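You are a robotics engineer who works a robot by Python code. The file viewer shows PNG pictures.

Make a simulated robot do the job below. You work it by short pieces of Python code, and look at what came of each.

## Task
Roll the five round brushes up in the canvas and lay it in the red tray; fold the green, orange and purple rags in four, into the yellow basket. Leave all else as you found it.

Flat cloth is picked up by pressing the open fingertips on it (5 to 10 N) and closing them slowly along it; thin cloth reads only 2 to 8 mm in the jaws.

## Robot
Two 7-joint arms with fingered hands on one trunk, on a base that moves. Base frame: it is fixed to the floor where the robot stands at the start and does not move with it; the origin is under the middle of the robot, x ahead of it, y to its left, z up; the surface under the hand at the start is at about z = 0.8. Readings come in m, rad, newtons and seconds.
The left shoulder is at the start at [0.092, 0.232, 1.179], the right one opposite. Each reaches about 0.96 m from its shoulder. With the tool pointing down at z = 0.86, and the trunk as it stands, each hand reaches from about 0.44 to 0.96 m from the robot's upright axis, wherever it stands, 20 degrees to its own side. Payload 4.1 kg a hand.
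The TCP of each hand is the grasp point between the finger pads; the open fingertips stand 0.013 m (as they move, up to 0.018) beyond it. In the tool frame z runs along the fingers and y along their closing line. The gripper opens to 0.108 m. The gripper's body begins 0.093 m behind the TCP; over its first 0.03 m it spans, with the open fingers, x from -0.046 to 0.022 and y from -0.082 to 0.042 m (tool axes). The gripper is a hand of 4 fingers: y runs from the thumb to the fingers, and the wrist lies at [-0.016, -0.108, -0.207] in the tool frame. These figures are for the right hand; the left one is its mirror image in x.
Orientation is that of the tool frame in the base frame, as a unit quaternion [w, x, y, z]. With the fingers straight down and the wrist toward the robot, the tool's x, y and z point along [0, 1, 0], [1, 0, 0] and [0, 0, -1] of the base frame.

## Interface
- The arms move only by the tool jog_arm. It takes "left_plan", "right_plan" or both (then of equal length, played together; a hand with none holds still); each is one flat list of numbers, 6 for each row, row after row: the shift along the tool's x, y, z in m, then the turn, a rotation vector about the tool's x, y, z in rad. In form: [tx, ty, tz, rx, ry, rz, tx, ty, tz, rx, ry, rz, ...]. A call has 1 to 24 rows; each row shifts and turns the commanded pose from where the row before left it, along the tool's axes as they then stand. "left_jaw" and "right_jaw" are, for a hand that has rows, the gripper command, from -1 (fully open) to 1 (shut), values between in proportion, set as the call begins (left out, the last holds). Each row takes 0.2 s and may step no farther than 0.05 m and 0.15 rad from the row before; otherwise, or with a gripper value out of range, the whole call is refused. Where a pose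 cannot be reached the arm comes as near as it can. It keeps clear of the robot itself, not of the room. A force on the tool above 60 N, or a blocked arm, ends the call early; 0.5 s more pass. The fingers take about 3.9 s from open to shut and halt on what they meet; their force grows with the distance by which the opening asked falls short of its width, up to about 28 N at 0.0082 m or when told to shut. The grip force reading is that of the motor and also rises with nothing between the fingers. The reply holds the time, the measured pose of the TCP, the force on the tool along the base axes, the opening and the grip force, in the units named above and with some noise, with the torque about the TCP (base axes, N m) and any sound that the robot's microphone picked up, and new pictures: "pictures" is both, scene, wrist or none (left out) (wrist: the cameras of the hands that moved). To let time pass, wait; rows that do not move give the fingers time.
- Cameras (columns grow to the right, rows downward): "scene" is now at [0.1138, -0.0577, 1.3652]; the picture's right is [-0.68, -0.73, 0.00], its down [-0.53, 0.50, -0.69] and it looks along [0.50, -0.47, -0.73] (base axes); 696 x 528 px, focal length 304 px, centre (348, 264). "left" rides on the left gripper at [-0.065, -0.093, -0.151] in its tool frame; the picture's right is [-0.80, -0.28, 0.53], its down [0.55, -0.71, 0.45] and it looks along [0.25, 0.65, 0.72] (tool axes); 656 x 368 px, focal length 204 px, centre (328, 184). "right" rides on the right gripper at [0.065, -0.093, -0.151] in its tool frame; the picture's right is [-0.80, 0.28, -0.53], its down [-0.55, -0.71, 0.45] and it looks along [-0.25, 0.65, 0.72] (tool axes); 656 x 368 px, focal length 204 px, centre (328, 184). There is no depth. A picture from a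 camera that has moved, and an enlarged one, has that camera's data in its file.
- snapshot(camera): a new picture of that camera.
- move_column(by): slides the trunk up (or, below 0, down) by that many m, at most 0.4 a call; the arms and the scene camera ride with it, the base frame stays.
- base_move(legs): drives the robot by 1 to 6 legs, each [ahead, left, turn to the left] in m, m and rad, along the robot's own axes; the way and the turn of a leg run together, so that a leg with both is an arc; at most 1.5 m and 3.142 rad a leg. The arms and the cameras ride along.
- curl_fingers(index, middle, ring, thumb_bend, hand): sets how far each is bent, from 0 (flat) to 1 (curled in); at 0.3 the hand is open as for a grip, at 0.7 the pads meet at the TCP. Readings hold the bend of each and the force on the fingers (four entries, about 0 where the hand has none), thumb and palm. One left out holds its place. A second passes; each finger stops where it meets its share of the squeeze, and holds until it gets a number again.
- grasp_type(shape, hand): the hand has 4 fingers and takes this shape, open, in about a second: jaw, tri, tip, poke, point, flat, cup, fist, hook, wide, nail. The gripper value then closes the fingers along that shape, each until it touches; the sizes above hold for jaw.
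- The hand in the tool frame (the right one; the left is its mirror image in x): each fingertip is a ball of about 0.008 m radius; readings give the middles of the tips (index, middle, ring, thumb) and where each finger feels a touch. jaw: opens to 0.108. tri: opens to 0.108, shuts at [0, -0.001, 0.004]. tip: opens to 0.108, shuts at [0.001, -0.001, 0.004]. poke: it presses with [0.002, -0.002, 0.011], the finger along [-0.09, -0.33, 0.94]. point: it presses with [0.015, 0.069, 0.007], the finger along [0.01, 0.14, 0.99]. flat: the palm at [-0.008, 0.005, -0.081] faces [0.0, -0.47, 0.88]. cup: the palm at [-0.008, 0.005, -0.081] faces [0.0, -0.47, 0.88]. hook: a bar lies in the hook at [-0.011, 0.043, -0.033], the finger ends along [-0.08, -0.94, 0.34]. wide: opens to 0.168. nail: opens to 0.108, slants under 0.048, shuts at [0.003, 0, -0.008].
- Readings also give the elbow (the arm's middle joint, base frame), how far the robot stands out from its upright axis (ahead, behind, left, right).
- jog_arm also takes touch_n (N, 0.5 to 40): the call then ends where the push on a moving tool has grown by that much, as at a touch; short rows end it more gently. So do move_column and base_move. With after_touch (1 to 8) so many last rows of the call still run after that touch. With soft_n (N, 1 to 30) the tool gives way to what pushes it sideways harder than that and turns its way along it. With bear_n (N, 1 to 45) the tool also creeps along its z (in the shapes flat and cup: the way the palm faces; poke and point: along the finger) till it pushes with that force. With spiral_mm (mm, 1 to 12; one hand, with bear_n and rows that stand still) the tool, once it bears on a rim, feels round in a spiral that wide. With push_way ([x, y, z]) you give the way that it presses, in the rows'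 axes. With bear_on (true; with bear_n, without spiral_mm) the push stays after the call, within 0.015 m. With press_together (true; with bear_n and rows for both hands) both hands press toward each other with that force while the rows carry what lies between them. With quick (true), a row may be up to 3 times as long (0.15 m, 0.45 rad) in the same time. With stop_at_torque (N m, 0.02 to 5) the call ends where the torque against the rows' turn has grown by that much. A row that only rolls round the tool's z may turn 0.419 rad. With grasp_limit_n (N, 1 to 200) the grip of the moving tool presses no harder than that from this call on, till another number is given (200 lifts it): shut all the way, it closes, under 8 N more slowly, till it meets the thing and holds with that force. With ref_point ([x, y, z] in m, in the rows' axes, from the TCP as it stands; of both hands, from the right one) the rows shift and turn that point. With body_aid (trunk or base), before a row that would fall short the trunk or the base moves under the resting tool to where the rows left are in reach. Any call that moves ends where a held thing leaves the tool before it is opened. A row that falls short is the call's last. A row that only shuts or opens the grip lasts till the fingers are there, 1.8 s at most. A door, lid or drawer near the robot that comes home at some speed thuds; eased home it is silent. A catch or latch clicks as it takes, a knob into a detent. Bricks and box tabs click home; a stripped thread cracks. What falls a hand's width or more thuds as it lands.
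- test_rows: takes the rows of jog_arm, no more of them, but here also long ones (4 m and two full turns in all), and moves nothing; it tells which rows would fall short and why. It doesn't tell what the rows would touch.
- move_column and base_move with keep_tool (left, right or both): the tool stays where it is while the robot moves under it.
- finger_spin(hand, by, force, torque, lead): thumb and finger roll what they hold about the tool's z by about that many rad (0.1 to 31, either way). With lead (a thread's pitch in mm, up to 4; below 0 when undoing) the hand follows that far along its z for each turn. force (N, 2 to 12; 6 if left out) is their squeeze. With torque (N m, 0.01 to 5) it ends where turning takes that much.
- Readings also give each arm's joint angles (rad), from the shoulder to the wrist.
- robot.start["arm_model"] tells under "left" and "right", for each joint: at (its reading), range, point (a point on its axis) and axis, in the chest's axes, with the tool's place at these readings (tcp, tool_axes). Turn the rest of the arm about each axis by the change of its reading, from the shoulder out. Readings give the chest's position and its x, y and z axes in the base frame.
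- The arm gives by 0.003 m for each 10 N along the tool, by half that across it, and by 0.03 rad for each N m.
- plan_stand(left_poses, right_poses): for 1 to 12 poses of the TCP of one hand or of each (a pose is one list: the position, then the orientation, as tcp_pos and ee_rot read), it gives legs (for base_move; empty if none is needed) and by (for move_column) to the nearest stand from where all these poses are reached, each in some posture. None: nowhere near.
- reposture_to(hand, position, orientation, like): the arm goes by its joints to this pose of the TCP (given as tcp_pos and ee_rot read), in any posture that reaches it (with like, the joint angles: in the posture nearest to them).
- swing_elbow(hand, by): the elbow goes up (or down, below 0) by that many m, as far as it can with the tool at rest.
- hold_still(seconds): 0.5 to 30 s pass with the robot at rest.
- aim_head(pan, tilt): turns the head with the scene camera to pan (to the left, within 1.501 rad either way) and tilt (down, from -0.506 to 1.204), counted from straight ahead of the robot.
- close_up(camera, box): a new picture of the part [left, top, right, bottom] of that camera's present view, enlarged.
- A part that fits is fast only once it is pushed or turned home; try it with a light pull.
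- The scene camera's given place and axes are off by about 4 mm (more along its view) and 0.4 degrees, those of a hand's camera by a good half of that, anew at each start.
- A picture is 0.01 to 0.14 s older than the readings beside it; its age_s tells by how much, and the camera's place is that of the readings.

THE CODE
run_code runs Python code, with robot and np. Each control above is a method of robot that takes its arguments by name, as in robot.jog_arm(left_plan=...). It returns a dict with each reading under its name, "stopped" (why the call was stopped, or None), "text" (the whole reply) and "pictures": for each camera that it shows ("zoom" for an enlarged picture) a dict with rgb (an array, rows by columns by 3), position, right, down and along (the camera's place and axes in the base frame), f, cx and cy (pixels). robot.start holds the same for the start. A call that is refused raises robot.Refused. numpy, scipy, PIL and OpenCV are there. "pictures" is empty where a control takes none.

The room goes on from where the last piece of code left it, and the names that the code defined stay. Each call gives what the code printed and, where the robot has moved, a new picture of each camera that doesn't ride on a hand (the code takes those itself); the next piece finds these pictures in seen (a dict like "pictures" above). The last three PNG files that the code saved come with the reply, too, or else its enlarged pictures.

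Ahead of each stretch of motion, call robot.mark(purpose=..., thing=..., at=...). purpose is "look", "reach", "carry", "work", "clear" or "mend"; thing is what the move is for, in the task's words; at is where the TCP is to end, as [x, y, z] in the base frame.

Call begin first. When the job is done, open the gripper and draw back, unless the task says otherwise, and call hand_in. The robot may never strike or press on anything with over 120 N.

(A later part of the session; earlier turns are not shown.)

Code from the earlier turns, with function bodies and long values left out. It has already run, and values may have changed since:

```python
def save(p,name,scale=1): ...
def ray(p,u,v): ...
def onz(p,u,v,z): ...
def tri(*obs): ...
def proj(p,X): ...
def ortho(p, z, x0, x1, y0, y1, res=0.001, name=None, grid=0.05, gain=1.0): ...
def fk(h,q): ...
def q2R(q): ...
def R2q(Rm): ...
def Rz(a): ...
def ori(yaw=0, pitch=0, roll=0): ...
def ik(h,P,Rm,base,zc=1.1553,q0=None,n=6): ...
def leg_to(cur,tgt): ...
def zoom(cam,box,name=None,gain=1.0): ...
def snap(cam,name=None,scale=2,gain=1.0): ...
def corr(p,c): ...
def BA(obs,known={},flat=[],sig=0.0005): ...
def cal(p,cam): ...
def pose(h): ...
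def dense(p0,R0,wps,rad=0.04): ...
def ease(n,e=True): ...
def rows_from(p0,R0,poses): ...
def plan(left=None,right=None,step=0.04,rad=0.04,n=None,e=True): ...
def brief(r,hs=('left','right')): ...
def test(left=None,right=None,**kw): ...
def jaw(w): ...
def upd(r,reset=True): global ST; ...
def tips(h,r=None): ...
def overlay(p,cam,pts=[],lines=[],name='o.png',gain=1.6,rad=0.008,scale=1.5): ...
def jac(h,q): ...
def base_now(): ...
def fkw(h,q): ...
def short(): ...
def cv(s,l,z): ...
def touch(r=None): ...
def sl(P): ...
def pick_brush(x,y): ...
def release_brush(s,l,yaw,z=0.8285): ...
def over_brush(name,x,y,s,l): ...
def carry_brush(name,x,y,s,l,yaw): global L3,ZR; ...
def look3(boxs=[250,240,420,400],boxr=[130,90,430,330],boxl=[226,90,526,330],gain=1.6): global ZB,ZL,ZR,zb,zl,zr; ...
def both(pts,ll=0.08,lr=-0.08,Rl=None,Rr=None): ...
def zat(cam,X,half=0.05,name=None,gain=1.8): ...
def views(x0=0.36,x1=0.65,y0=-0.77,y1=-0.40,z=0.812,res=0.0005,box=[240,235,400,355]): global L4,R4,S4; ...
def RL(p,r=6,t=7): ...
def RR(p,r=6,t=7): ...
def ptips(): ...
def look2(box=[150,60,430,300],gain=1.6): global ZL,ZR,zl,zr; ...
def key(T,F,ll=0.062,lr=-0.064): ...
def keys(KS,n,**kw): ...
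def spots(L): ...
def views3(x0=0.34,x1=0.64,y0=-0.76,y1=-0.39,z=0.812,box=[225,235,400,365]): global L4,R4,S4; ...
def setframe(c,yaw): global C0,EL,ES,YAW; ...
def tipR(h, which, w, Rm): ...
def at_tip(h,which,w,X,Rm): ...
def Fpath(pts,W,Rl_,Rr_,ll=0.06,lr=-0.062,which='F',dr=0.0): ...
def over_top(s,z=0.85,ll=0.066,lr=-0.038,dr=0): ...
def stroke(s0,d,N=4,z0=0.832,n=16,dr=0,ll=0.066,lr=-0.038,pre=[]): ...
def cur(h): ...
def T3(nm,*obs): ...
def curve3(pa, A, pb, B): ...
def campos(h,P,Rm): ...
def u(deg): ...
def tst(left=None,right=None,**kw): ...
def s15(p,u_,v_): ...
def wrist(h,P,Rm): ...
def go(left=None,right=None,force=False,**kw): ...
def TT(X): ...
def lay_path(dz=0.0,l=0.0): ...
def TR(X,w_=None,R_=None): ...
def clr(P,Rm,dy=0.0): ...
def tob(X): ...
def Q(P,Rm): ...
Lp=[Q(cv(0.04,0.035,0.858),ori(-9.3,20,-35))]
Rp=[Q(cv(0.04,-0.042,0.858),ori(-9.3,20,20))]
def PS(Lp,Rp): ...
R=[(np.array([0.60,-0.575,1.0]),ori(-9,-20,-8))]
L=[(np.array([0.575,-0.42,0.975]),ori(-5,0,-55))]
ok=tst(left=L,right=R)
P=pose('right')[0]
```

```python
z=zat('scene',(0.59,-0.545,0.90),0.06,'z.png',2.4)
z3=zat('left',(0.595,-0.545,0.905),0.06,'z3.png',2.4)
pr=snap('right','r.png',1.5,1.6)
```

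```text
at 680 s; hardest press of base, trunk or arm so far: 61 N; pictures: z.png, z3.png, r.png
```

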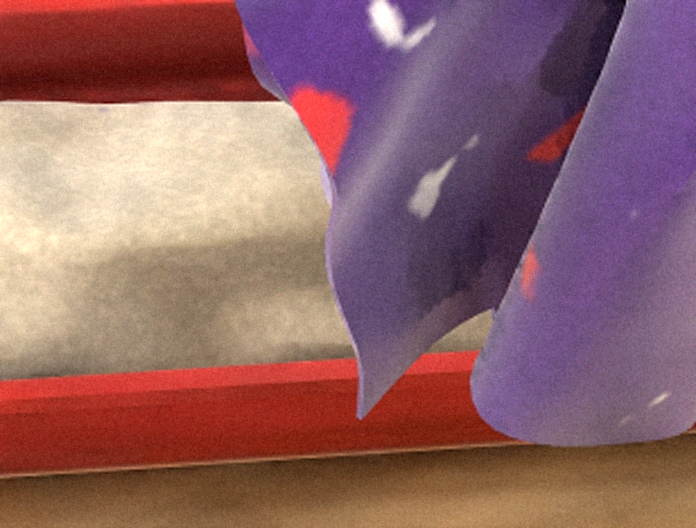

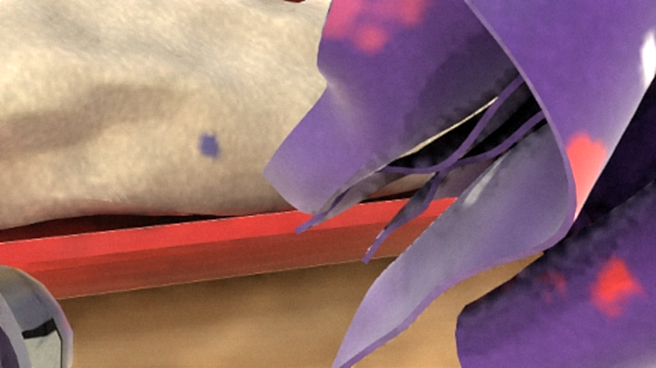

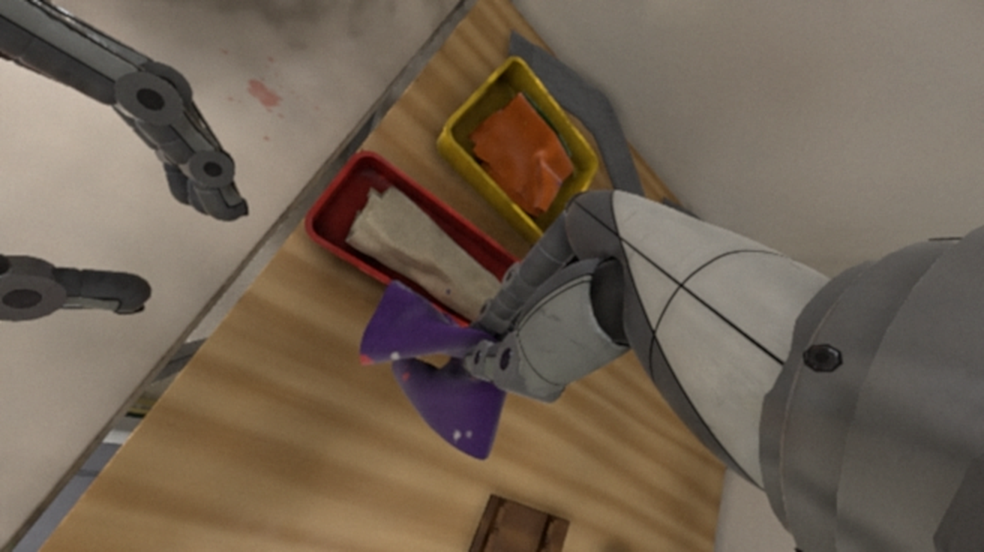

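```python
z3=zat('left',(0.58,-0.545,0.90),0.065,'z3.png',2.4)
```

```text
at 680 s; hardest press of base, trunk or arm so far: 61 N; pictures: z3.png
```

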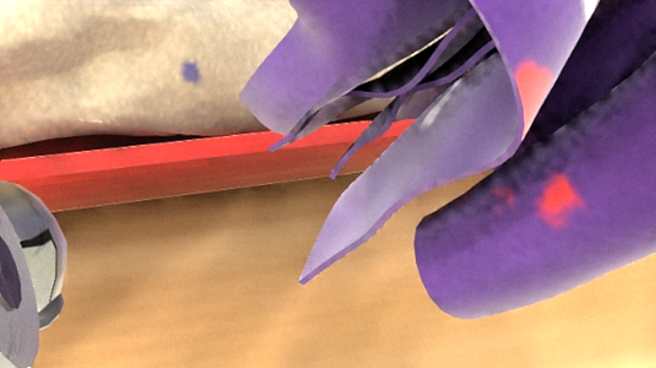

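```python
A=T3('A',(z,360,418),(z3,301,282))
e1=[(301,282),(335,256),(370,232),(400,202),(440,183),(490,170),(515,150),(522,115),(515,75)]
curve3(z,[(359,380),(352,340),(338,300),(327,255),(330,200)],z3,e1)
e2=[(301,282),(315,245),(335,205),(365,172),(400,140),(440,95)]
curve3(z,[(385,392),(410,365),(440,337),(470,317),(492,309)],z3,e2)
T3('red',(z,320,122),(z3,533,85))
T3('cone',(z,528,272),(z3,558,203))
for nm,uv in [('Bn',(332,179)),('Bf',(270,150)),('Tf',(240,96))]:
    print(nm,[np.round(onz(z3,*uv,zz),3).tolist() for zz in (0.885,0.90)])
```

```text
A [ 0.5703 -0.543   0.8825] sl (0.5703, -0.543) err [0.0008, 0.0008]
(359, 380) (0.5683, -0.5412) 0.8959 [0.0, 0.0]
(352, 340) (0.566, -0.5379) 0.9089 [0.0, 0.0]
(338, 300) (0.5645, -0.5337) 0.9208 [0.0, 0.0]
(327, 255) (0.5613, -0.5295) 0.9354 [0.0, 0.0]
(330, 200) (0.5556, -0.5266) 0.9542 [0.0, 0.0]
(385, 392) (0.5754, -0.549) 0.8839 [0.0, 0.0]
(410, 365) (0.5795, -0.5543) 0.8857 [0.0001, 0.0001]
(440, 337) (0.5832, -0.5605) 0.8883 [0.0, 0.0]
(470, 317) (0.5858, -0.5664) 0.8897 [0.0, 0.0]
(492, 309) (0.5876, -0.571) 0.8892 [0.0001, 0.0001]
red [ 0.5598 -0.5246  0.9683] sl (0.5598, -0.5246) err [0.0004, 0.0004]
cone [ 0.5559 -0.5624  0.9311] sl (0.5559, -0.5624) err [0.0008, 0.0008]
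Bn [[0.588, -0.563, 0.885], [0.582, -0.547, 0.9]]
Bf [[0.597, -0.551, 0.885], [0.59, -0.536, 0.9]]
Tf [[0.611, -0.552, 0.885], [0.603, -0.537, 0.9]]
at 680 s; hardest press of base, trunk or arm so far: 61 N; pictures: none, as the robot has not moved
```

```python
p0,R0=pose('right')
PR=np.array([0.56,-0.575,1.07]);RR_=ori(-32,-20,-8)
Ap=PR+Rz(np.radians(-23))@(A-p0)
print(Ap)
RL_=ori(13,0,-58)
d=RL_[:,2]
L=[(Ap+[0,0,0.017]-0.04*d,RL_)]
R=[(PR,RR_)]
print(L[0][0],campos('right',*R[0]),campos('left',*L[0]),wrist('left',*L[0]),wrist('right',*R[0]))
ok=tst(left=L,right=R)
if ok:
    robot.mark(purpose='mend',thing='purple rag',at=L[0][0].tolist())
    r=go(left=L,right=R,lw=0.019,n=12)
```

```text
[ 0.5459 -0.5331  0.9533]
[ 0.5383 -0.5     0.9915] [ 0.5719 -0.4817  1.2338] [ 0.4266 -0.4297  1.1267] [ 0.3916 -0.345   1.0877] [ 0.5409 -0.5478  1.3017]
5 rows: ok
left p [0.5379, -0.5012, 0.9916] F [1.5, 1.3, 1.3] w 0.0176 g 0.1 ff [0.0, 0.1, 0.0, 0.1, 0.0, 0.1] q [ 1.07  0.41 -1.05  1.92 -2.82  1.07 -0.98] el [0.36, -0.011, 1.064]
right p [0.5601, -0.5756, 1.0695] F [0.4, -0.6, -3.3] w 0.0 g 14.7 ff [0.0, 0.0, 0.1, 0.0, 0.0, 0.0] q [ 2.    1.26 -1.96  2.15  1.61 -1.33  1.8 ] el [0.338, -0.806, 1.415]
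  > left joints allow a turn about the tool's z of: [0.0, -3.665]
  > right joints allow a turn about the tool's z of: [2.094, -3.491]
  > hardest press of base, trunk or arm so far: 61 N
  > stops so far: 1
at 683 s; hardest press of base, trunk or arm so far: 61 N; pictures: scene
```

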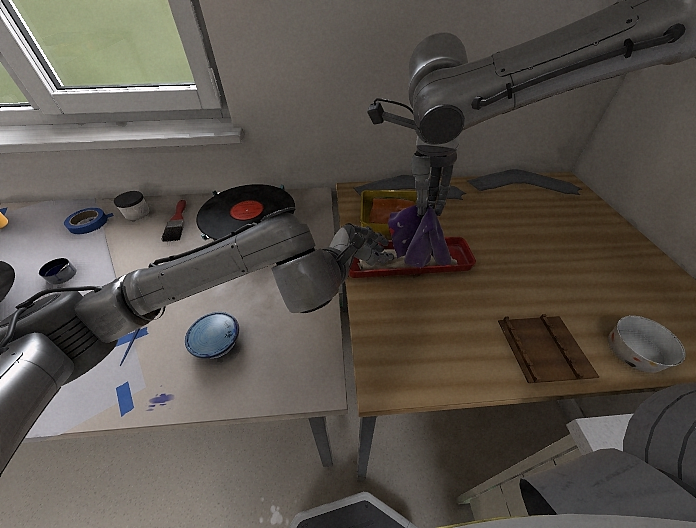

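```python
z=zat('scene',Ap+[0,0,0.02],0.06,'z.png',2.4)
z3=zat('left',Ap+[0,0,0.02],0.055,'z3.png',2.4)
z2=zat('right',Ap+[0,0,0.02],0.06,'z2.png',2.2)
```

```text
at 684 s; hardest press of base, trunk or arm so far: 61 N; pictures: z.png, z3.png, z2.png
```

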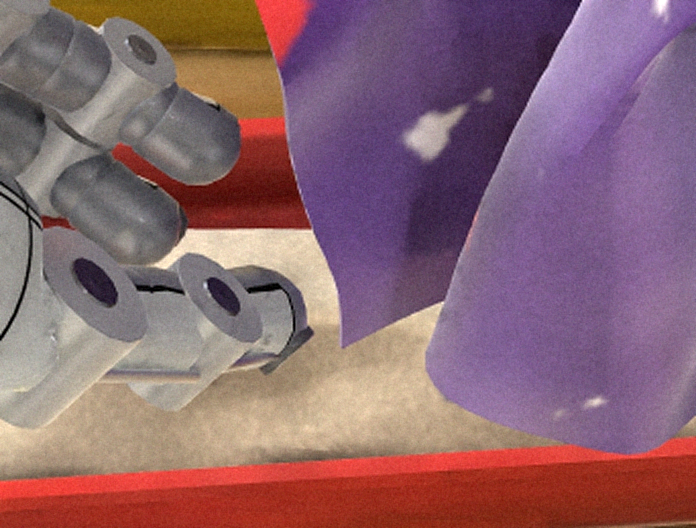

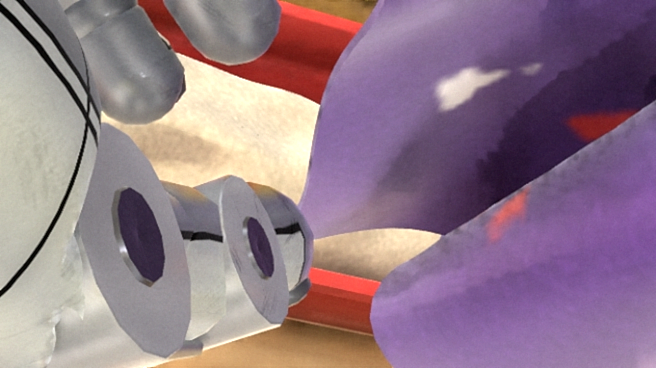

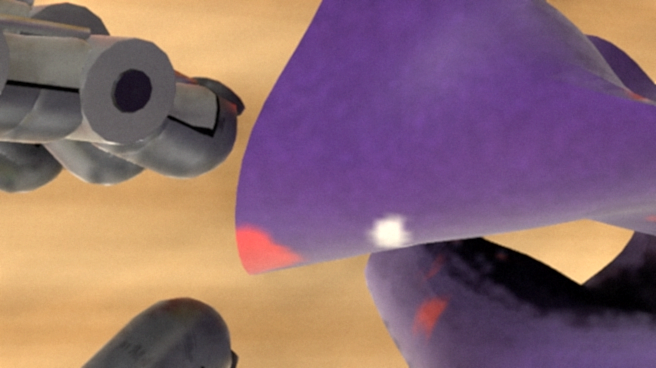

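```python
T3('white',(z,428,138),(z3,458,88))
e1=[(298,240),(303,200),(312,150),(322,95),(338,55),(382,0)]
curve3(z,[(340,300),(330,262),(312,225),(292,175),(285,110)],z3,e1)
e2=[(298,240),(315,236),(350,230),(390,227),(420,229),(445,236)]
curve3(z,[(345,346),(370,334),(400,320),(440,302)],z3,e2)
T3('conebot',(z,428,368),(z3,372,310))
ptips()
```

```text
white [ 0.5517 -0.5445  0.9979] sl (0.5517, -0.5445) err [0.0003, 0.0003]
(340, 300) (0.5492, -0.5326) 0.964 [0.0, 0.0]
(330, 262) (0.5515, -0.5305) 0.9714 [0.0, 0.0]
(312, 225) (0.5494, -0.5255) 0.9827 [0.0, 0.0]
(292, 175) (0.5478, -0.5201) 0.9966 [0.0, 0.0]
(285, 110) (0.5437, -0.516) 1.0152 [0.0, 0.0]
(345, 346) (0.5449, -0.5334) 0.9578 [0.0008, 0.0008]
(370, 334) (0.549, -0.539) 0.9548 [0.0, 0.0]
(400, 320) (0.55, -0.5445) 0.9566 [0.0, 0.0]
(440, 302) (0.5495, -0.5511) 0.9607 [0.0, 0.0]
conebot [ 0.5312 -0.5434  0.9631] sl (0.5312, -0.5434) err [0.0005, 0.0005]
left [(0.5565, -0.5067, 0.9963), (0.5539, -0.4958, 0.9811), (0.5518, -0.4839, 0.9678), (0.5212, -0.5078, 0.9896)]
right [(0.5619, -0.5719, 1.0653), (0.5553, -0.5841, 1.0676), (0.5473, -0.5998, 1.0729), (0.5471, -0.5677, 1.0715)]
at 684 s; hardest press of base, trunk or arm so far: 61 N; pictures: none, as the robot has not moved
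```

```python
RL_=ori(-6,0,-56)
d=RL_[:,2]
Pp=np.array([0.548,-0.5455,0.9715])-0.004*d
L=[(Pp-0.025*d+[-0.002,0,0],RL_),(Pp,RL_)]
ok=tst(left=L)
if ok:
    robot.mark(purpose='reach',thing='purple rag',at=Pp.tolist())
    r=go(left=L,n=8)
    z=zat('scene',Ap+[0,0,0.02],0.06,'z.png',2.4)
    z3=zat('left',Ap+[0,0,0.02],0.055,'z3.png',2.4)
```

```text
5 rows: ok
left p [0.5486, -0.5425, 0.974] F [2.0, 2.0, 1.7] w 0.0176 g 0.1 ff [0.0, 0.0, 0.0, 0.0, 0.0, 0.0] q [ 1.23  0.41 -1.22  1.63 -2.46  0.59 -1.27] el [0.385, -0.026, 1.116]
  > left joints allow a turn about the tool's z of: [2.967, -5.585]
  > hardest press of base, trunk or arm so far: 61 N
  > stops so far: 1
at 686 s; hardest press of base, trunk or arm so far: 61 N; pictures: scene, z.png, z3.png
```

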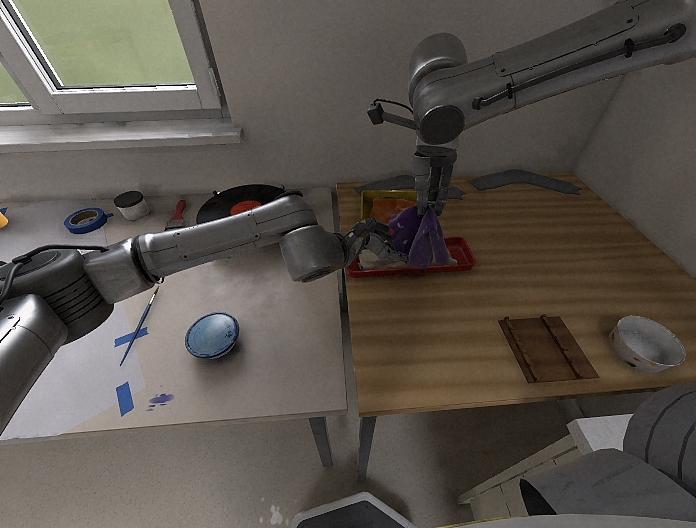

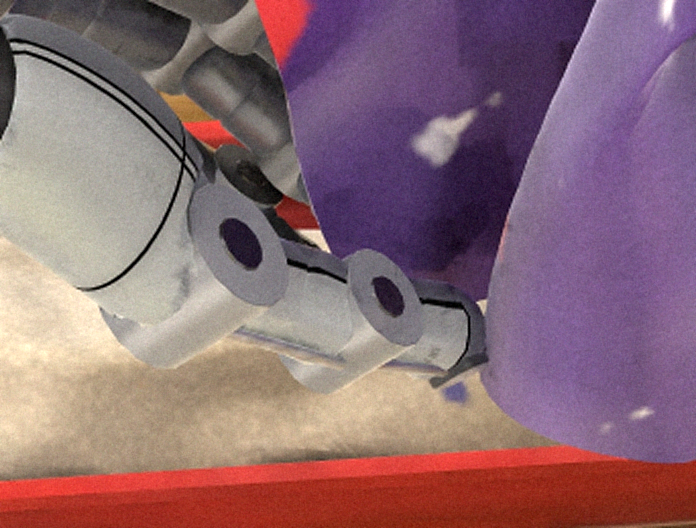

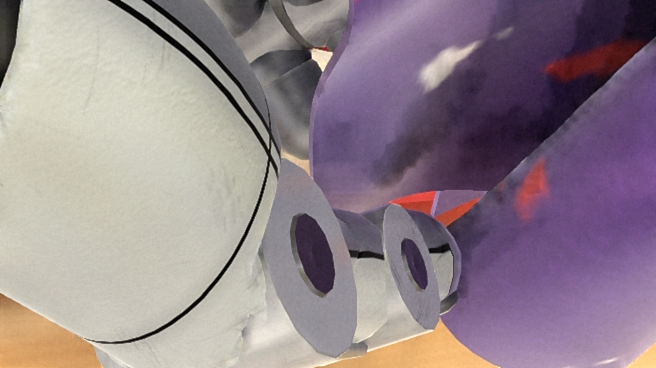

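```python
robot.mark(purpose='mend',thing='purple rag',at=Pp.tolist())
r=upd(robot.jog_arm(left_plan=[0]*6*6,left_jaw=1,grasp_limit_n=15))
brief(r,['left'])
z=zat('scene',Ap+[0,0,0.02],0.06,'z.png',2.4)
z3=zat('left',Ap+[0,0,0.02],0.055,'z3.png',2.4)
```

```text
left p [0.5487, -0.5424, 0.974] F [2.4, 1.1, 1.0] w 0.0 g 15.4 ff [0.0, 0.1, 0.1, 0.1, 0.0, 0.0] q [ 1.23  0.41 -1.21  1.63 -2.46  0.59 -1.27] el [0.385, -0.026, 1.116]
  > left joints allow a turn about the tool's z of: [2.967, -5.585]
  > hardest press of base, trunk or arm so far: 61 N
  > stops so far: 1
at 690 s; hardest press of base, trunk or arm so far: 61 N; pictures: scene, z.png, z3.png
```

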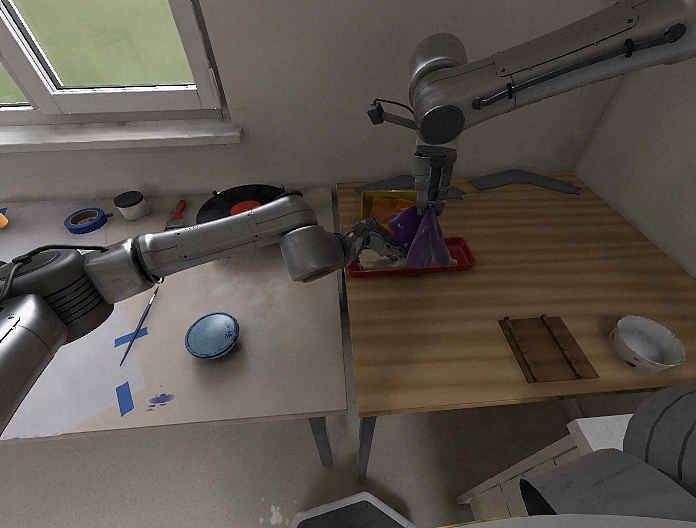

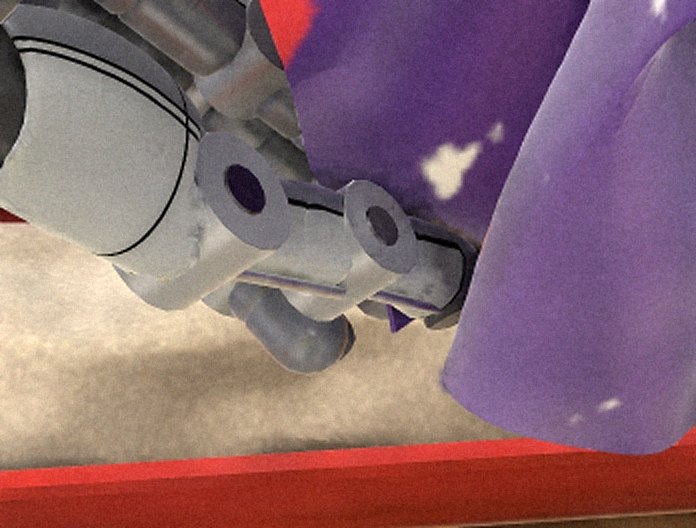

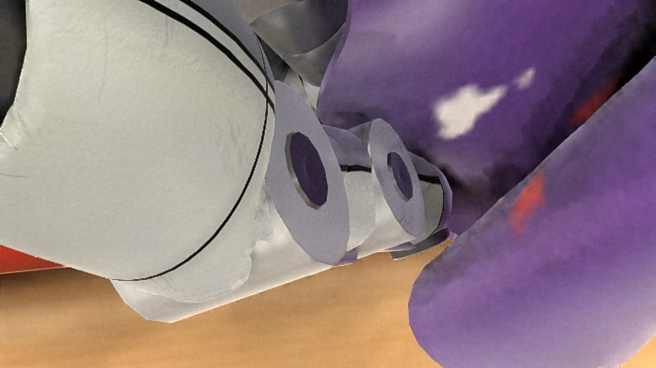

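```python
L1=[(np.array([0.53,-0.515,1.05]),ori(0,0,-45))]
R1=[(np.array([0.55,-0.602,1.06]),ori(-15,-15,12))]
L2=[(np.array([0.515,-0.49,1.15]),ori(25,0,-20))]
R2=[(np.array([0.555,-0.65,1.05]),ori(-8,-8,30)),(np.array([0.565,-0.65,0.99]),ori(0,0,58))]
ok=tst(left=L1+L2,right=R1+R2)
if ok:
    robot.mark(purpose='mend',thing='purple rag',at=L2[0][0].tolist())
    r=go(left=L1,right=R1,n=7,quiet=True)
    a={}
    # the right fingers open during the first rows, then both hands move on
    PSs,n=plan(L2,R2,n=15)
    for h in PSs:
        c=cur(h); a[h+'_plan']=rows_from(*c,[c]*3+PSs[h])
    r=upd(robot.jog_arm(**a,right_jaw=jaw(0.030)))
    brief(r)
```

```text
11 rows: ok
left p [0.5144, -0.4906, 1.1502] F [0.3, 0.0, 1.4] w 0.0 g 14.8 ff [0.0, 0.0, 0.0, 0.0, 0.0, 0.1] q [ 1.83  0.34 -1.14  1.63 -2.03  1.66 -1.08] el [0.399, -0.123, 1.341]
right p [0.5649, -0.6497, 0.9893] F [-1.2, -2.2, -1.0] w 0.0306 g 0.0 ff [0.0, 0.0, 0.0, 0.0, 0.1, 0.0] q [ 0.73  1.72 -1.35  2.09  0.95  0.24  1.6 ] el [0.186, -0.951, 1.268]
  > left joints allow a turn about the tool's z of: [1.571, -4.538]
  > right joints allow a turn about the tool's z of: [0.349, -6.283]
  > hardest press of base, trunk or arm so far: 61 N
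  > stops so far: 1
at 697 s; hardest press of base, trunk or arm so far: 61 N; pictures: scene
```

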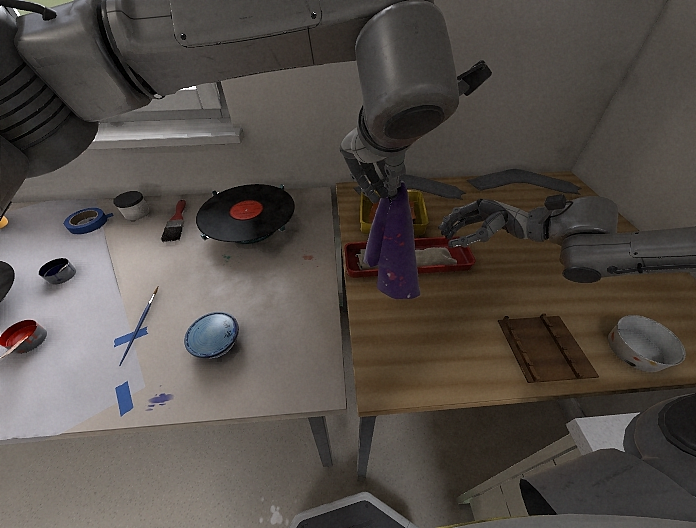

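```python
z=zat('scene',(0.52,-0.50,0.98),0.19,'z.png',2.2)
pr=snap('right','r.png',1.5,2.0)
z3=zat('left',(0.52,-0.50,1.02),0.13,'z3.png',2.4)
```

```text
at 698 s; hardest press of base, trunk or arm so far: 61 N; pictures: z.png, r.png, z3.png
```

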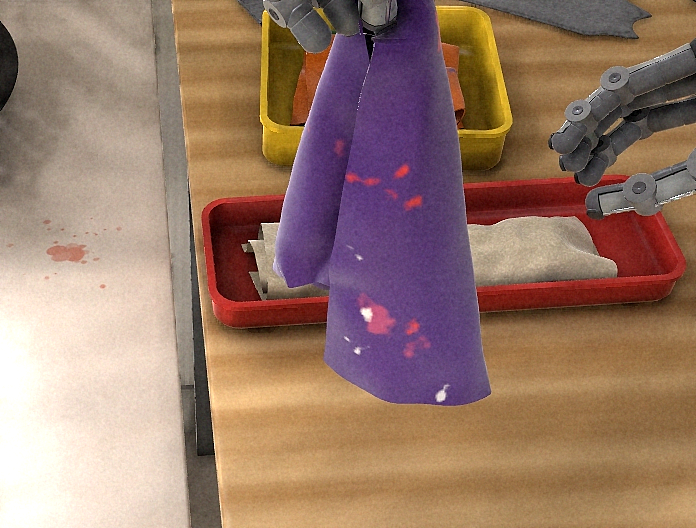

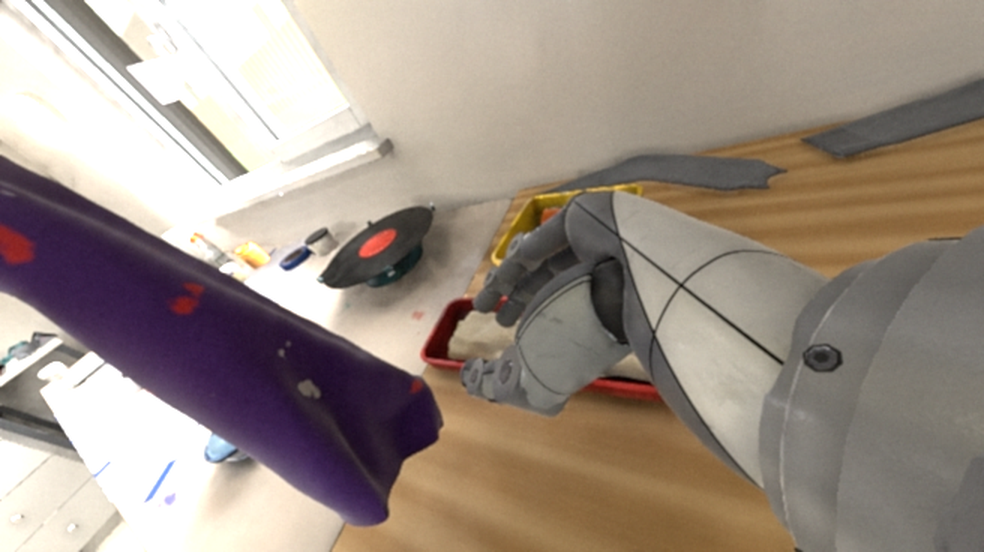

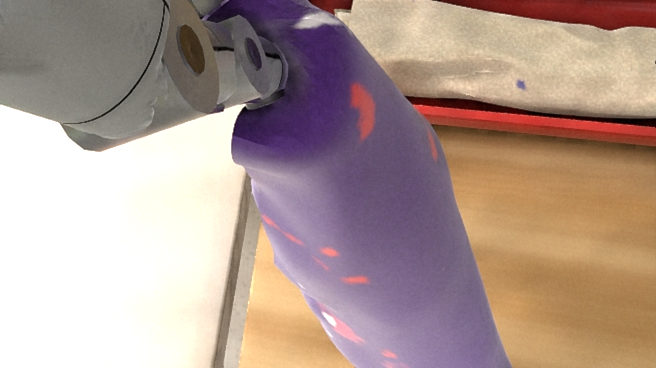

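```python
z=zat('scene',(0.53,-0.475,0.97),0.10,'z.png',2.6)
z2=zat('right',(0.53,-0.48,0.92),0.11,'z2.png',3.0)
z3=zat('scene',(0.52,-0.495,1.12),0.06,'z3.png',2.6)
```

```text
at 698 s; hardest press of base, trunk or arm so far: 61 N; pictures: z.png, z2.png, z3.png
```

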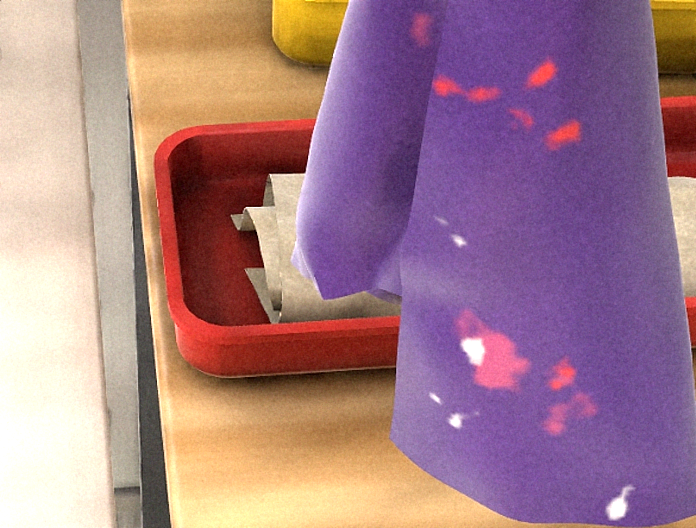

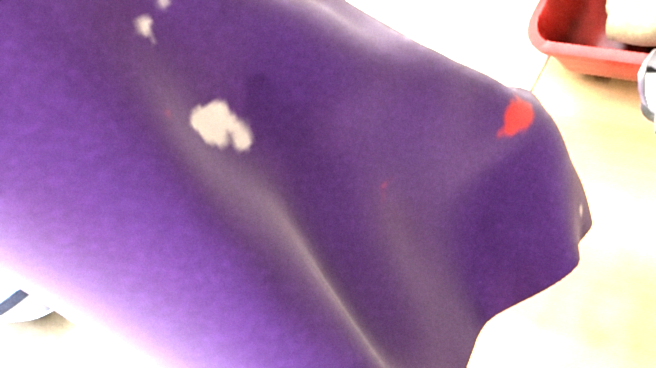

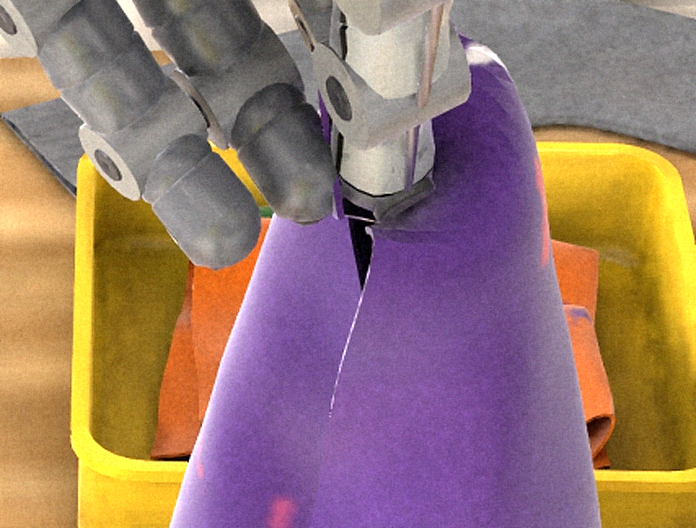

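```python
z3=zat('left',(0.48,-0.485,0.95),0.07,'z3.png',2.2)
for zz in (0.92,0.94,0.96): print(np.round(onz(z,391,440,zz),3))
for yaw in (-80,-100,-120,-140):
    print(yaw,tst(left=[(np.array([0.515,-0.49,1.15]),ori((25+yaw)/2,0,-20)),(np.array([0.51,-0.50,1.16]),ori(yaw,0,-20))]))
```

```text
[ 0.504 -0.485  0.92 ]
[ 0.488 -0.481  0.94 ]
[ 0.472 -0.476  0.96 ]
16 rows: left hand would fall short: row 13, 14, 15 (row 13: joint 7 at its end (1 is at the shoulder); short by 0.001 m and 0.07 rad; another posture of the arm reaches the last pose; with body_aid the robot looks for a place from which the rows are in reach)
left fingertips at the last pose, as now bent (base frame): [[0.5, -0.504, 1.158], [0.519, -0.499, 1.152], [0.535, -0.496, 1.149], [0.507, -0.493, 1.156]]
-80 False
18 rows: left hand would fall short: row 13, 14, 15, 16, 17, 18 (row 13: joint 7 at its end (1 is at the shoulder); short by 0.002 m and 0.14 rad; another posture of the arm reaches the last pose; with body_aid the robot looks for a place from which the rows are in reach)
left fingertips at the last pose, as now bent (base frame): [[0.499, -0.501, 1.158], [0.518, -0.502, 1.152], [0.535, -0.505, 1.149], [0.509, -0.492, 1.156]]
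-100 False
21 rows: left hand would fall short: row 13, 14, 15, 16, 17, 18, 19, 20, 21 (row 13: joint 7 at its end (1 is at the shoulder); short by 0.002 m and 0.122 rad; another posture of the arm reaches the last pose; with body_aid the robot looks for a place from which the rows are in reach)
left fingertips at the last pose, as now bent (base frame): [[0.499, -0.497, 1.158], [0.517, -0.504, 1.152], [0.532, -0.513, 1.149], [0.512, -0.492, 1.156]]
-120 False
23 rows: left hand would fall short: row 13, 14, 15, 16, 17, 18, 19, 20, 21, 22, 23 (row 13: joint 7 at its end (1 is at the shoulder); short by 0.001 m and 0.14 rad; no clear posture reaches the last pose from here; it does with the base 0.1 m ahead and 0.0 to the left; it does with the tool turned by [-0.052, -0.506, -0.122] rad about the base axes; with body_aid the robot looks for a place from which the rows are in reach)
left fingertips at the last pose, as now bent (base frame): [[0.501, -0.493, 1.158], [0.515, -0.506, 1.152], [0.526, -0.519, 1.149], [0.514, -0.493, 1.156]]
-140 False
at 698 s; hardest press of base, trunk or arm so far: 61 N; pictures: scene, z3.png
```

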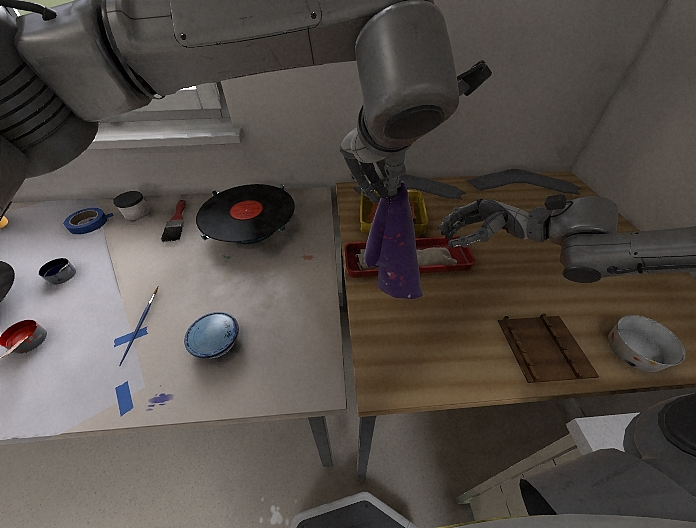

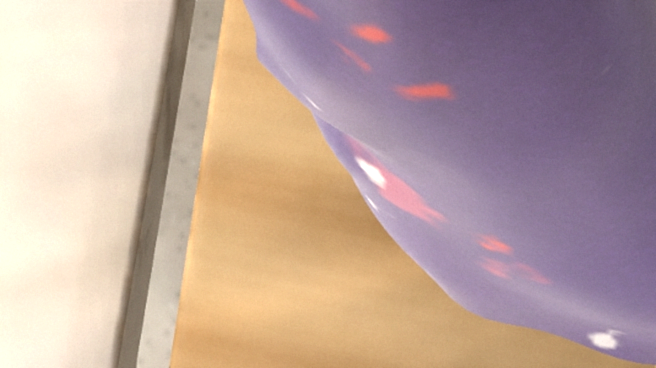

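```python
for yaw,pit,rol in [(-30,0,45),(-45,0,45),(-45,0,60),(-60,0,55),(-30,20,45),(-45,-15,50)]:
    Pn=np.array([0.53,-0.48,1.15])
    print(yaw,pit,rol,np.round(wrist('left',Pn,ori(yaw,pit,rol)),3),np.round(campos('left',Pn,ori(yaw,pit,rol)),3))
    tst(left=[(Pn,ori(yaw,pit,rol))])
print(campos('right',*pose('right')),wrist('right',*pose('right')))
```

```text
-30 0 45 [ 0.369 -0.543  1.308] [ 0.373 -0.566  1.211]
13 rows: ok
-45 0 45 [ 0.358 -0.499  1.308] [ 0.356 -0.522  1.211]
14 rows: ok
-45 0 60 [ 0.333 -0.525  1.267] [ 0.349 -0.53   1.169]
15 rows: ok
-60 0 55 [ 0.337 -0.467  1.282] [ 0.344 -0.48   1.183]
16 rows: ok
-30 20 45 [ 0.328 -0.519  1.261] [ 0.36  -0.558  1.175]
12 rows: ok
-45 -15 50 [ 0.378 -0.538  1.318] [ 0.364 -0.536  1.22 ]
15 rows: ok
[ 0.4719 -0.744   1.124 ] [ 0.4572 -0.8343  1.0846]
at 698 s; hardest press of base, trunk or arm so far: 61 N; pictures: scene
```

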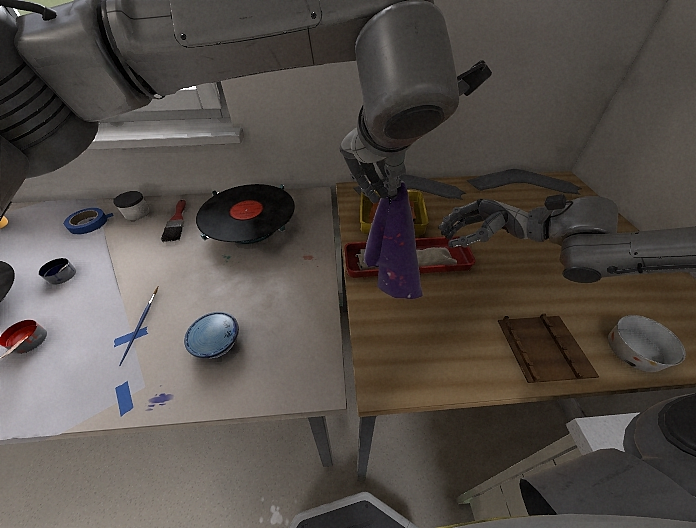

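```python
L=[(np.array([0.53,-0.48,1.15]),ori(-38,0,55))]
ok=tst(left=L)
if ok:
    robot.mark(purpose='mend',thing='purple rag',at=[0.53,-0.48,1.15])
    r=go(left=L,n=16)
```

```text
14 rows: ok
left p [0.5301, -0.4801, 1.1505] F [-1.9, 1.2, -1.1] w 0.0 g 15.0 ff [0.0, 0.0, 0.0, 0.1, 0.1, 0.0] q [ 2.17  0.14 -1.5   1.52 -2.09  1.59 -2.4 ] el [0.349, -0.234, 1.42]
  > left joints allow a turn about the tool's z of: [0.524, 0.0]
  > hardest press of base, trunk or arm so far: 61 N
  > stops so far: 1
at 701 s; hardest press of base, trunk or arm so far: 61 N; pictures: scene
```

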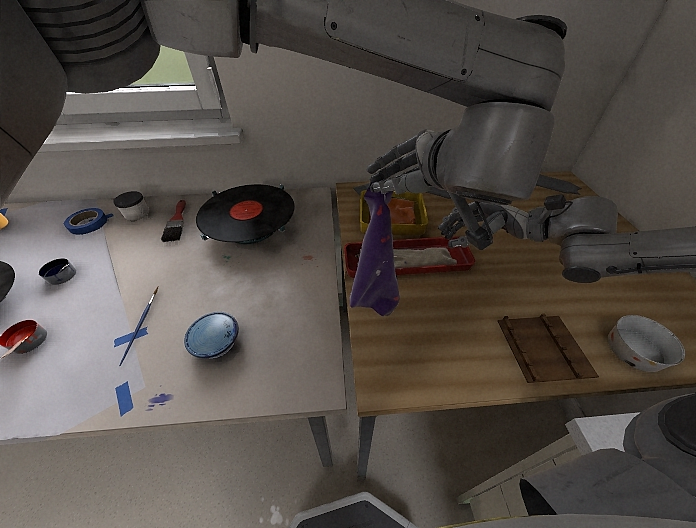

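```python
z=zat('scene',(0.53,-0.49,0.97),0.18,'z.png',2.2)
pr=snap('right','r.png',1.5,2.0)
z3=zat('left',(0.53,-0.49,1.0),0.16,'z3.png',2.4)
```

```text
at 704 s; hardest press of base, trunk or arm so far: 61 N; pictures: z.png, r.png, z3.png
```

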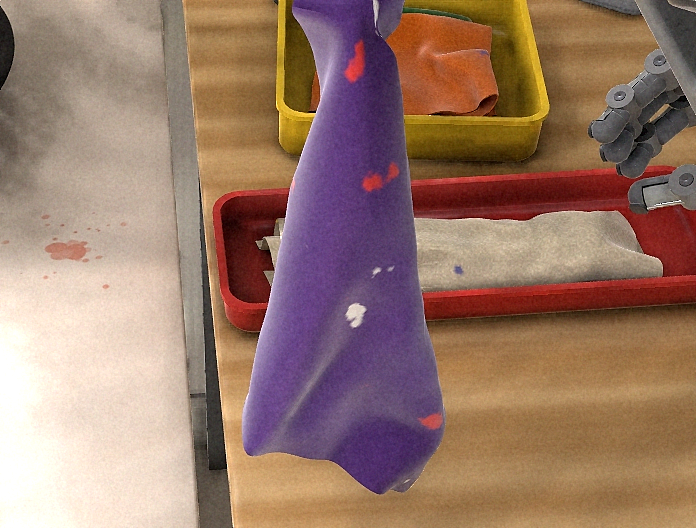

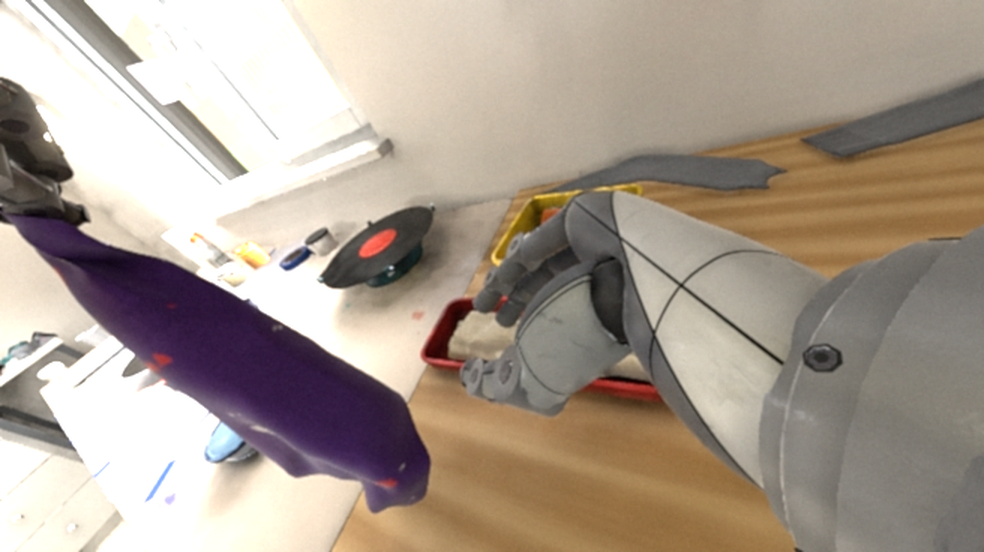

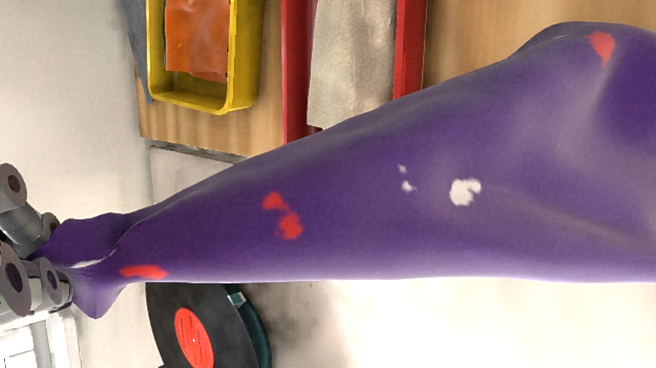

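```python
for yaw,pit,rol in [(-70,0,55),(-70,-20,45),(-80,-30,40),(-90,-30,30),(-100,-30,30),(-90,0,55)]:
    Pn=np.array([0.51,-0.48,1.17])
    print(yaw,pit,rol,np.round(wrist('left',Pn,ori(yaw,pit,rol)),3),np.round(campos('left',Pn,ori(yaw,pit,rol)),3))
    tst(left=[(Pn,ori(yaw,pit,rol))])
R=[(np.array([0.63,-0.575,0.975]),ori(58,0,55))]
print(tst(right=R),campos('right',*R[0]))
```

```text
-70 0 55 [ 0.322 -0.433  1.302] [ 0.327 -0.448  1.203]
6 rows: ok
-70 -20 45 [ 0.367 -0.482  1.355] [ 0.344 -0.47   1.259]
6 rows: ok
-80 -30 40 [ 0.389 -0.492  1.37 ] [ 0.358 -0.463  1.28 ]
8 rows: left hand would fall short: row 6, 7, 8 (row 6: joint 7 at its end (1 is at the shoulder); short by 0.004 m and 0.14 rad; another posture of the arm reaches the last pose; with body_aid the robot looks for a place from which the rows are in reach)
left fingertips at the last pose, as now bent (base frame): [[0.505, -0.478, 1.159], [0.521, -0.48, 1.17], [0.533, -0.485, 1.183], [0.511, -0.472, 1.169]]
-90 -30 30 [ 0.42  -0.48   1.386] [ 0.378 -0.449  1.302]
9 rows: left hand would fall short: row 6, 7, 8, 9 (row 6: joint 7 at its end (1 is at the shoulder); short by 0.004 m and 0.14 rad; another posture of the arm reaches the last pose; with body_aid the robot looks for a place from which the rows are in reach)
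left fingertips at the last pose, as now bent (base frame): [[0.504, -0.478, 1.16], [0.521, -0.481, 1.169], [0.534, -0.487, 1.18], [0.511, -0.472, 1.169]]
-100 -30 30 [ 0.422 -0.465  1.386] [ 0.386 -0.426  1.302]
10 rows: left hand would fall short: row 6, 7, 8, 9, 10 (row 6: joint 7 at its end (1 is at the shoulder); short by 0.003 m and 0.122 rad; another posture of the arm reaches the last pose; with body_aid the robot looks for a place from which the rows are in reach)
left fingertips at the last pose, as now bent (base frame): [[0.505, -0.476, 1.16], [0.52, -0.482, 1.169], [0.533, -0.491, 1.18], [0.513, -0.473, 1.169]]
-90 0 55 [ 0.35  -0.372  1.302] [ 0.349 -0.387  1.203]
9 rows: ok
9 rows: ok
True [ 0.654  -0.6997  1.1149]
at 706 s; hardest press of base, trunk or arm so far: 61 N; pictures: scene
```

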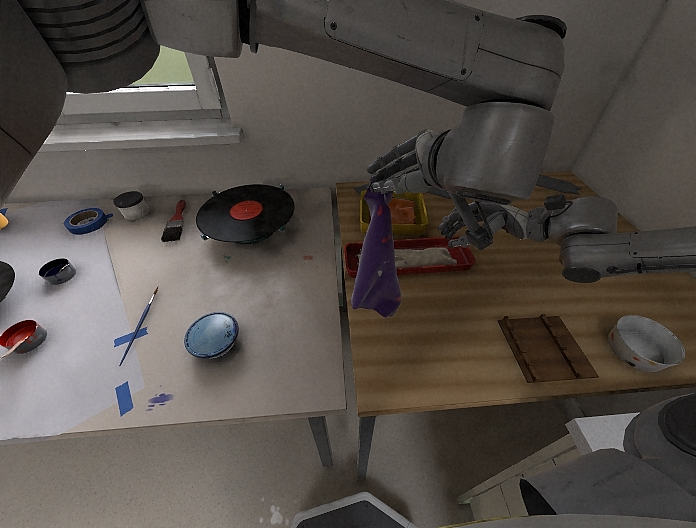

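```python
for yaw in (-115,-135,-155):
    Pn=np.array([0.51,-0.49,1.17])
    print(yaw,np.round(wrist('left',Pn,ori(yaw,0,55)),3),np.round(campos('left',Pn,ori(yaw,0,55)),3))
    tst(left=[(np.array([0.52,-0.485,1.16]),ori((yaw-38)/2,0,55)),(Pn,ori(yaw,0,55))])
```

```text
-115 [ 0.41  -0.324  1.302] [ 0.403 -0.338  1.203]
12 rows: ok
-135 [ 0.473 -0.3    1.302] [ 0.462 -0.31   1.203]
15 rows: ok
-155 [ 0.54  -0.299  1.302] [ 0.526 -0.305  1.203]
17 rows: ok
at 706 s; hardest press of base, trunk or arm so far: 61 N; pictures: scene
```

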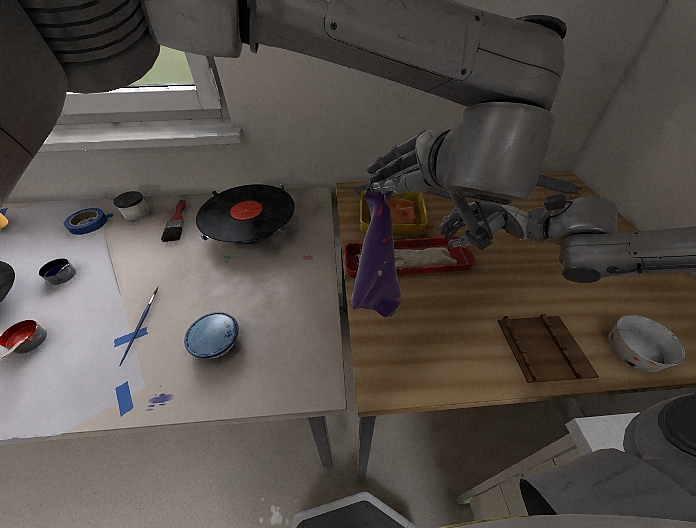

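```python
L=[(np.array([0.52,-0.485,1.16]),ori(-95,0,55)),(np.array([0.52,-0.49,1.17]),ori(-152,0,55))]
ok=tst(left=L)
if ok:
    robot.mark(purpose='mend',thing='purple rag',at=[0.52,-0.49,1.17])
    r=go(left=L,n=22)
```

```text
17 rows: ok
left p [0.5207, -0.4891, 1.1689] F [0.3, 0.1, 1.6] w 0.0 g 14.5 ff [0.0, 0.0, 0.0, 0.0, 0.0, 0.0] q [ 2.18  0.57 -1.91  1.54 -2.72 -0.76 -2.81] el [0.338, -0.076, 1.464]
  > left joints allow a turn about the tool's z of: [0.349, -1.222]
  > hardest press of base, trunk or arm so far: 61 N
  > stops so far: 1
at 710 s; hardest press of base, trunk or arm so far: 61 N; pictures: scene
```

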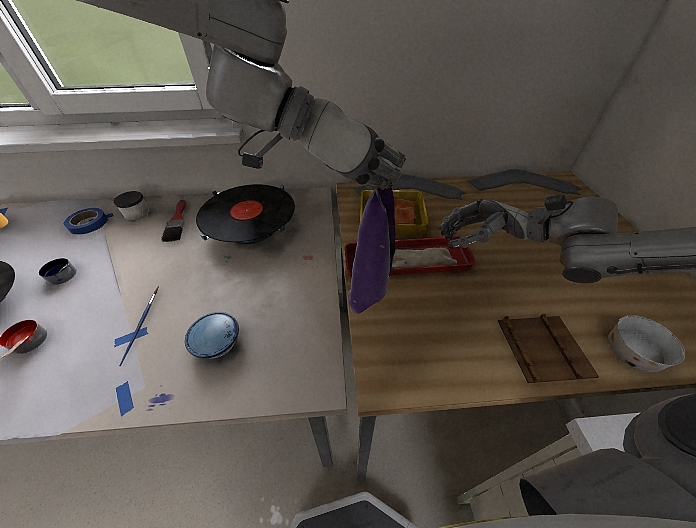

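```python
z=zat('scene',(0.52,-0.50,0.99),0.18,'z.png',2.4)
pr=snap('right','r.png',1.5,2.4)
z2=zat('right',(0.52,-0.51,0.95),0.12,'z2.png',3.2)
```

```text
at 712 s; hardest press of base, trunk or arm so far: 61 N; pictures: z.png, r.png, z2.png
```

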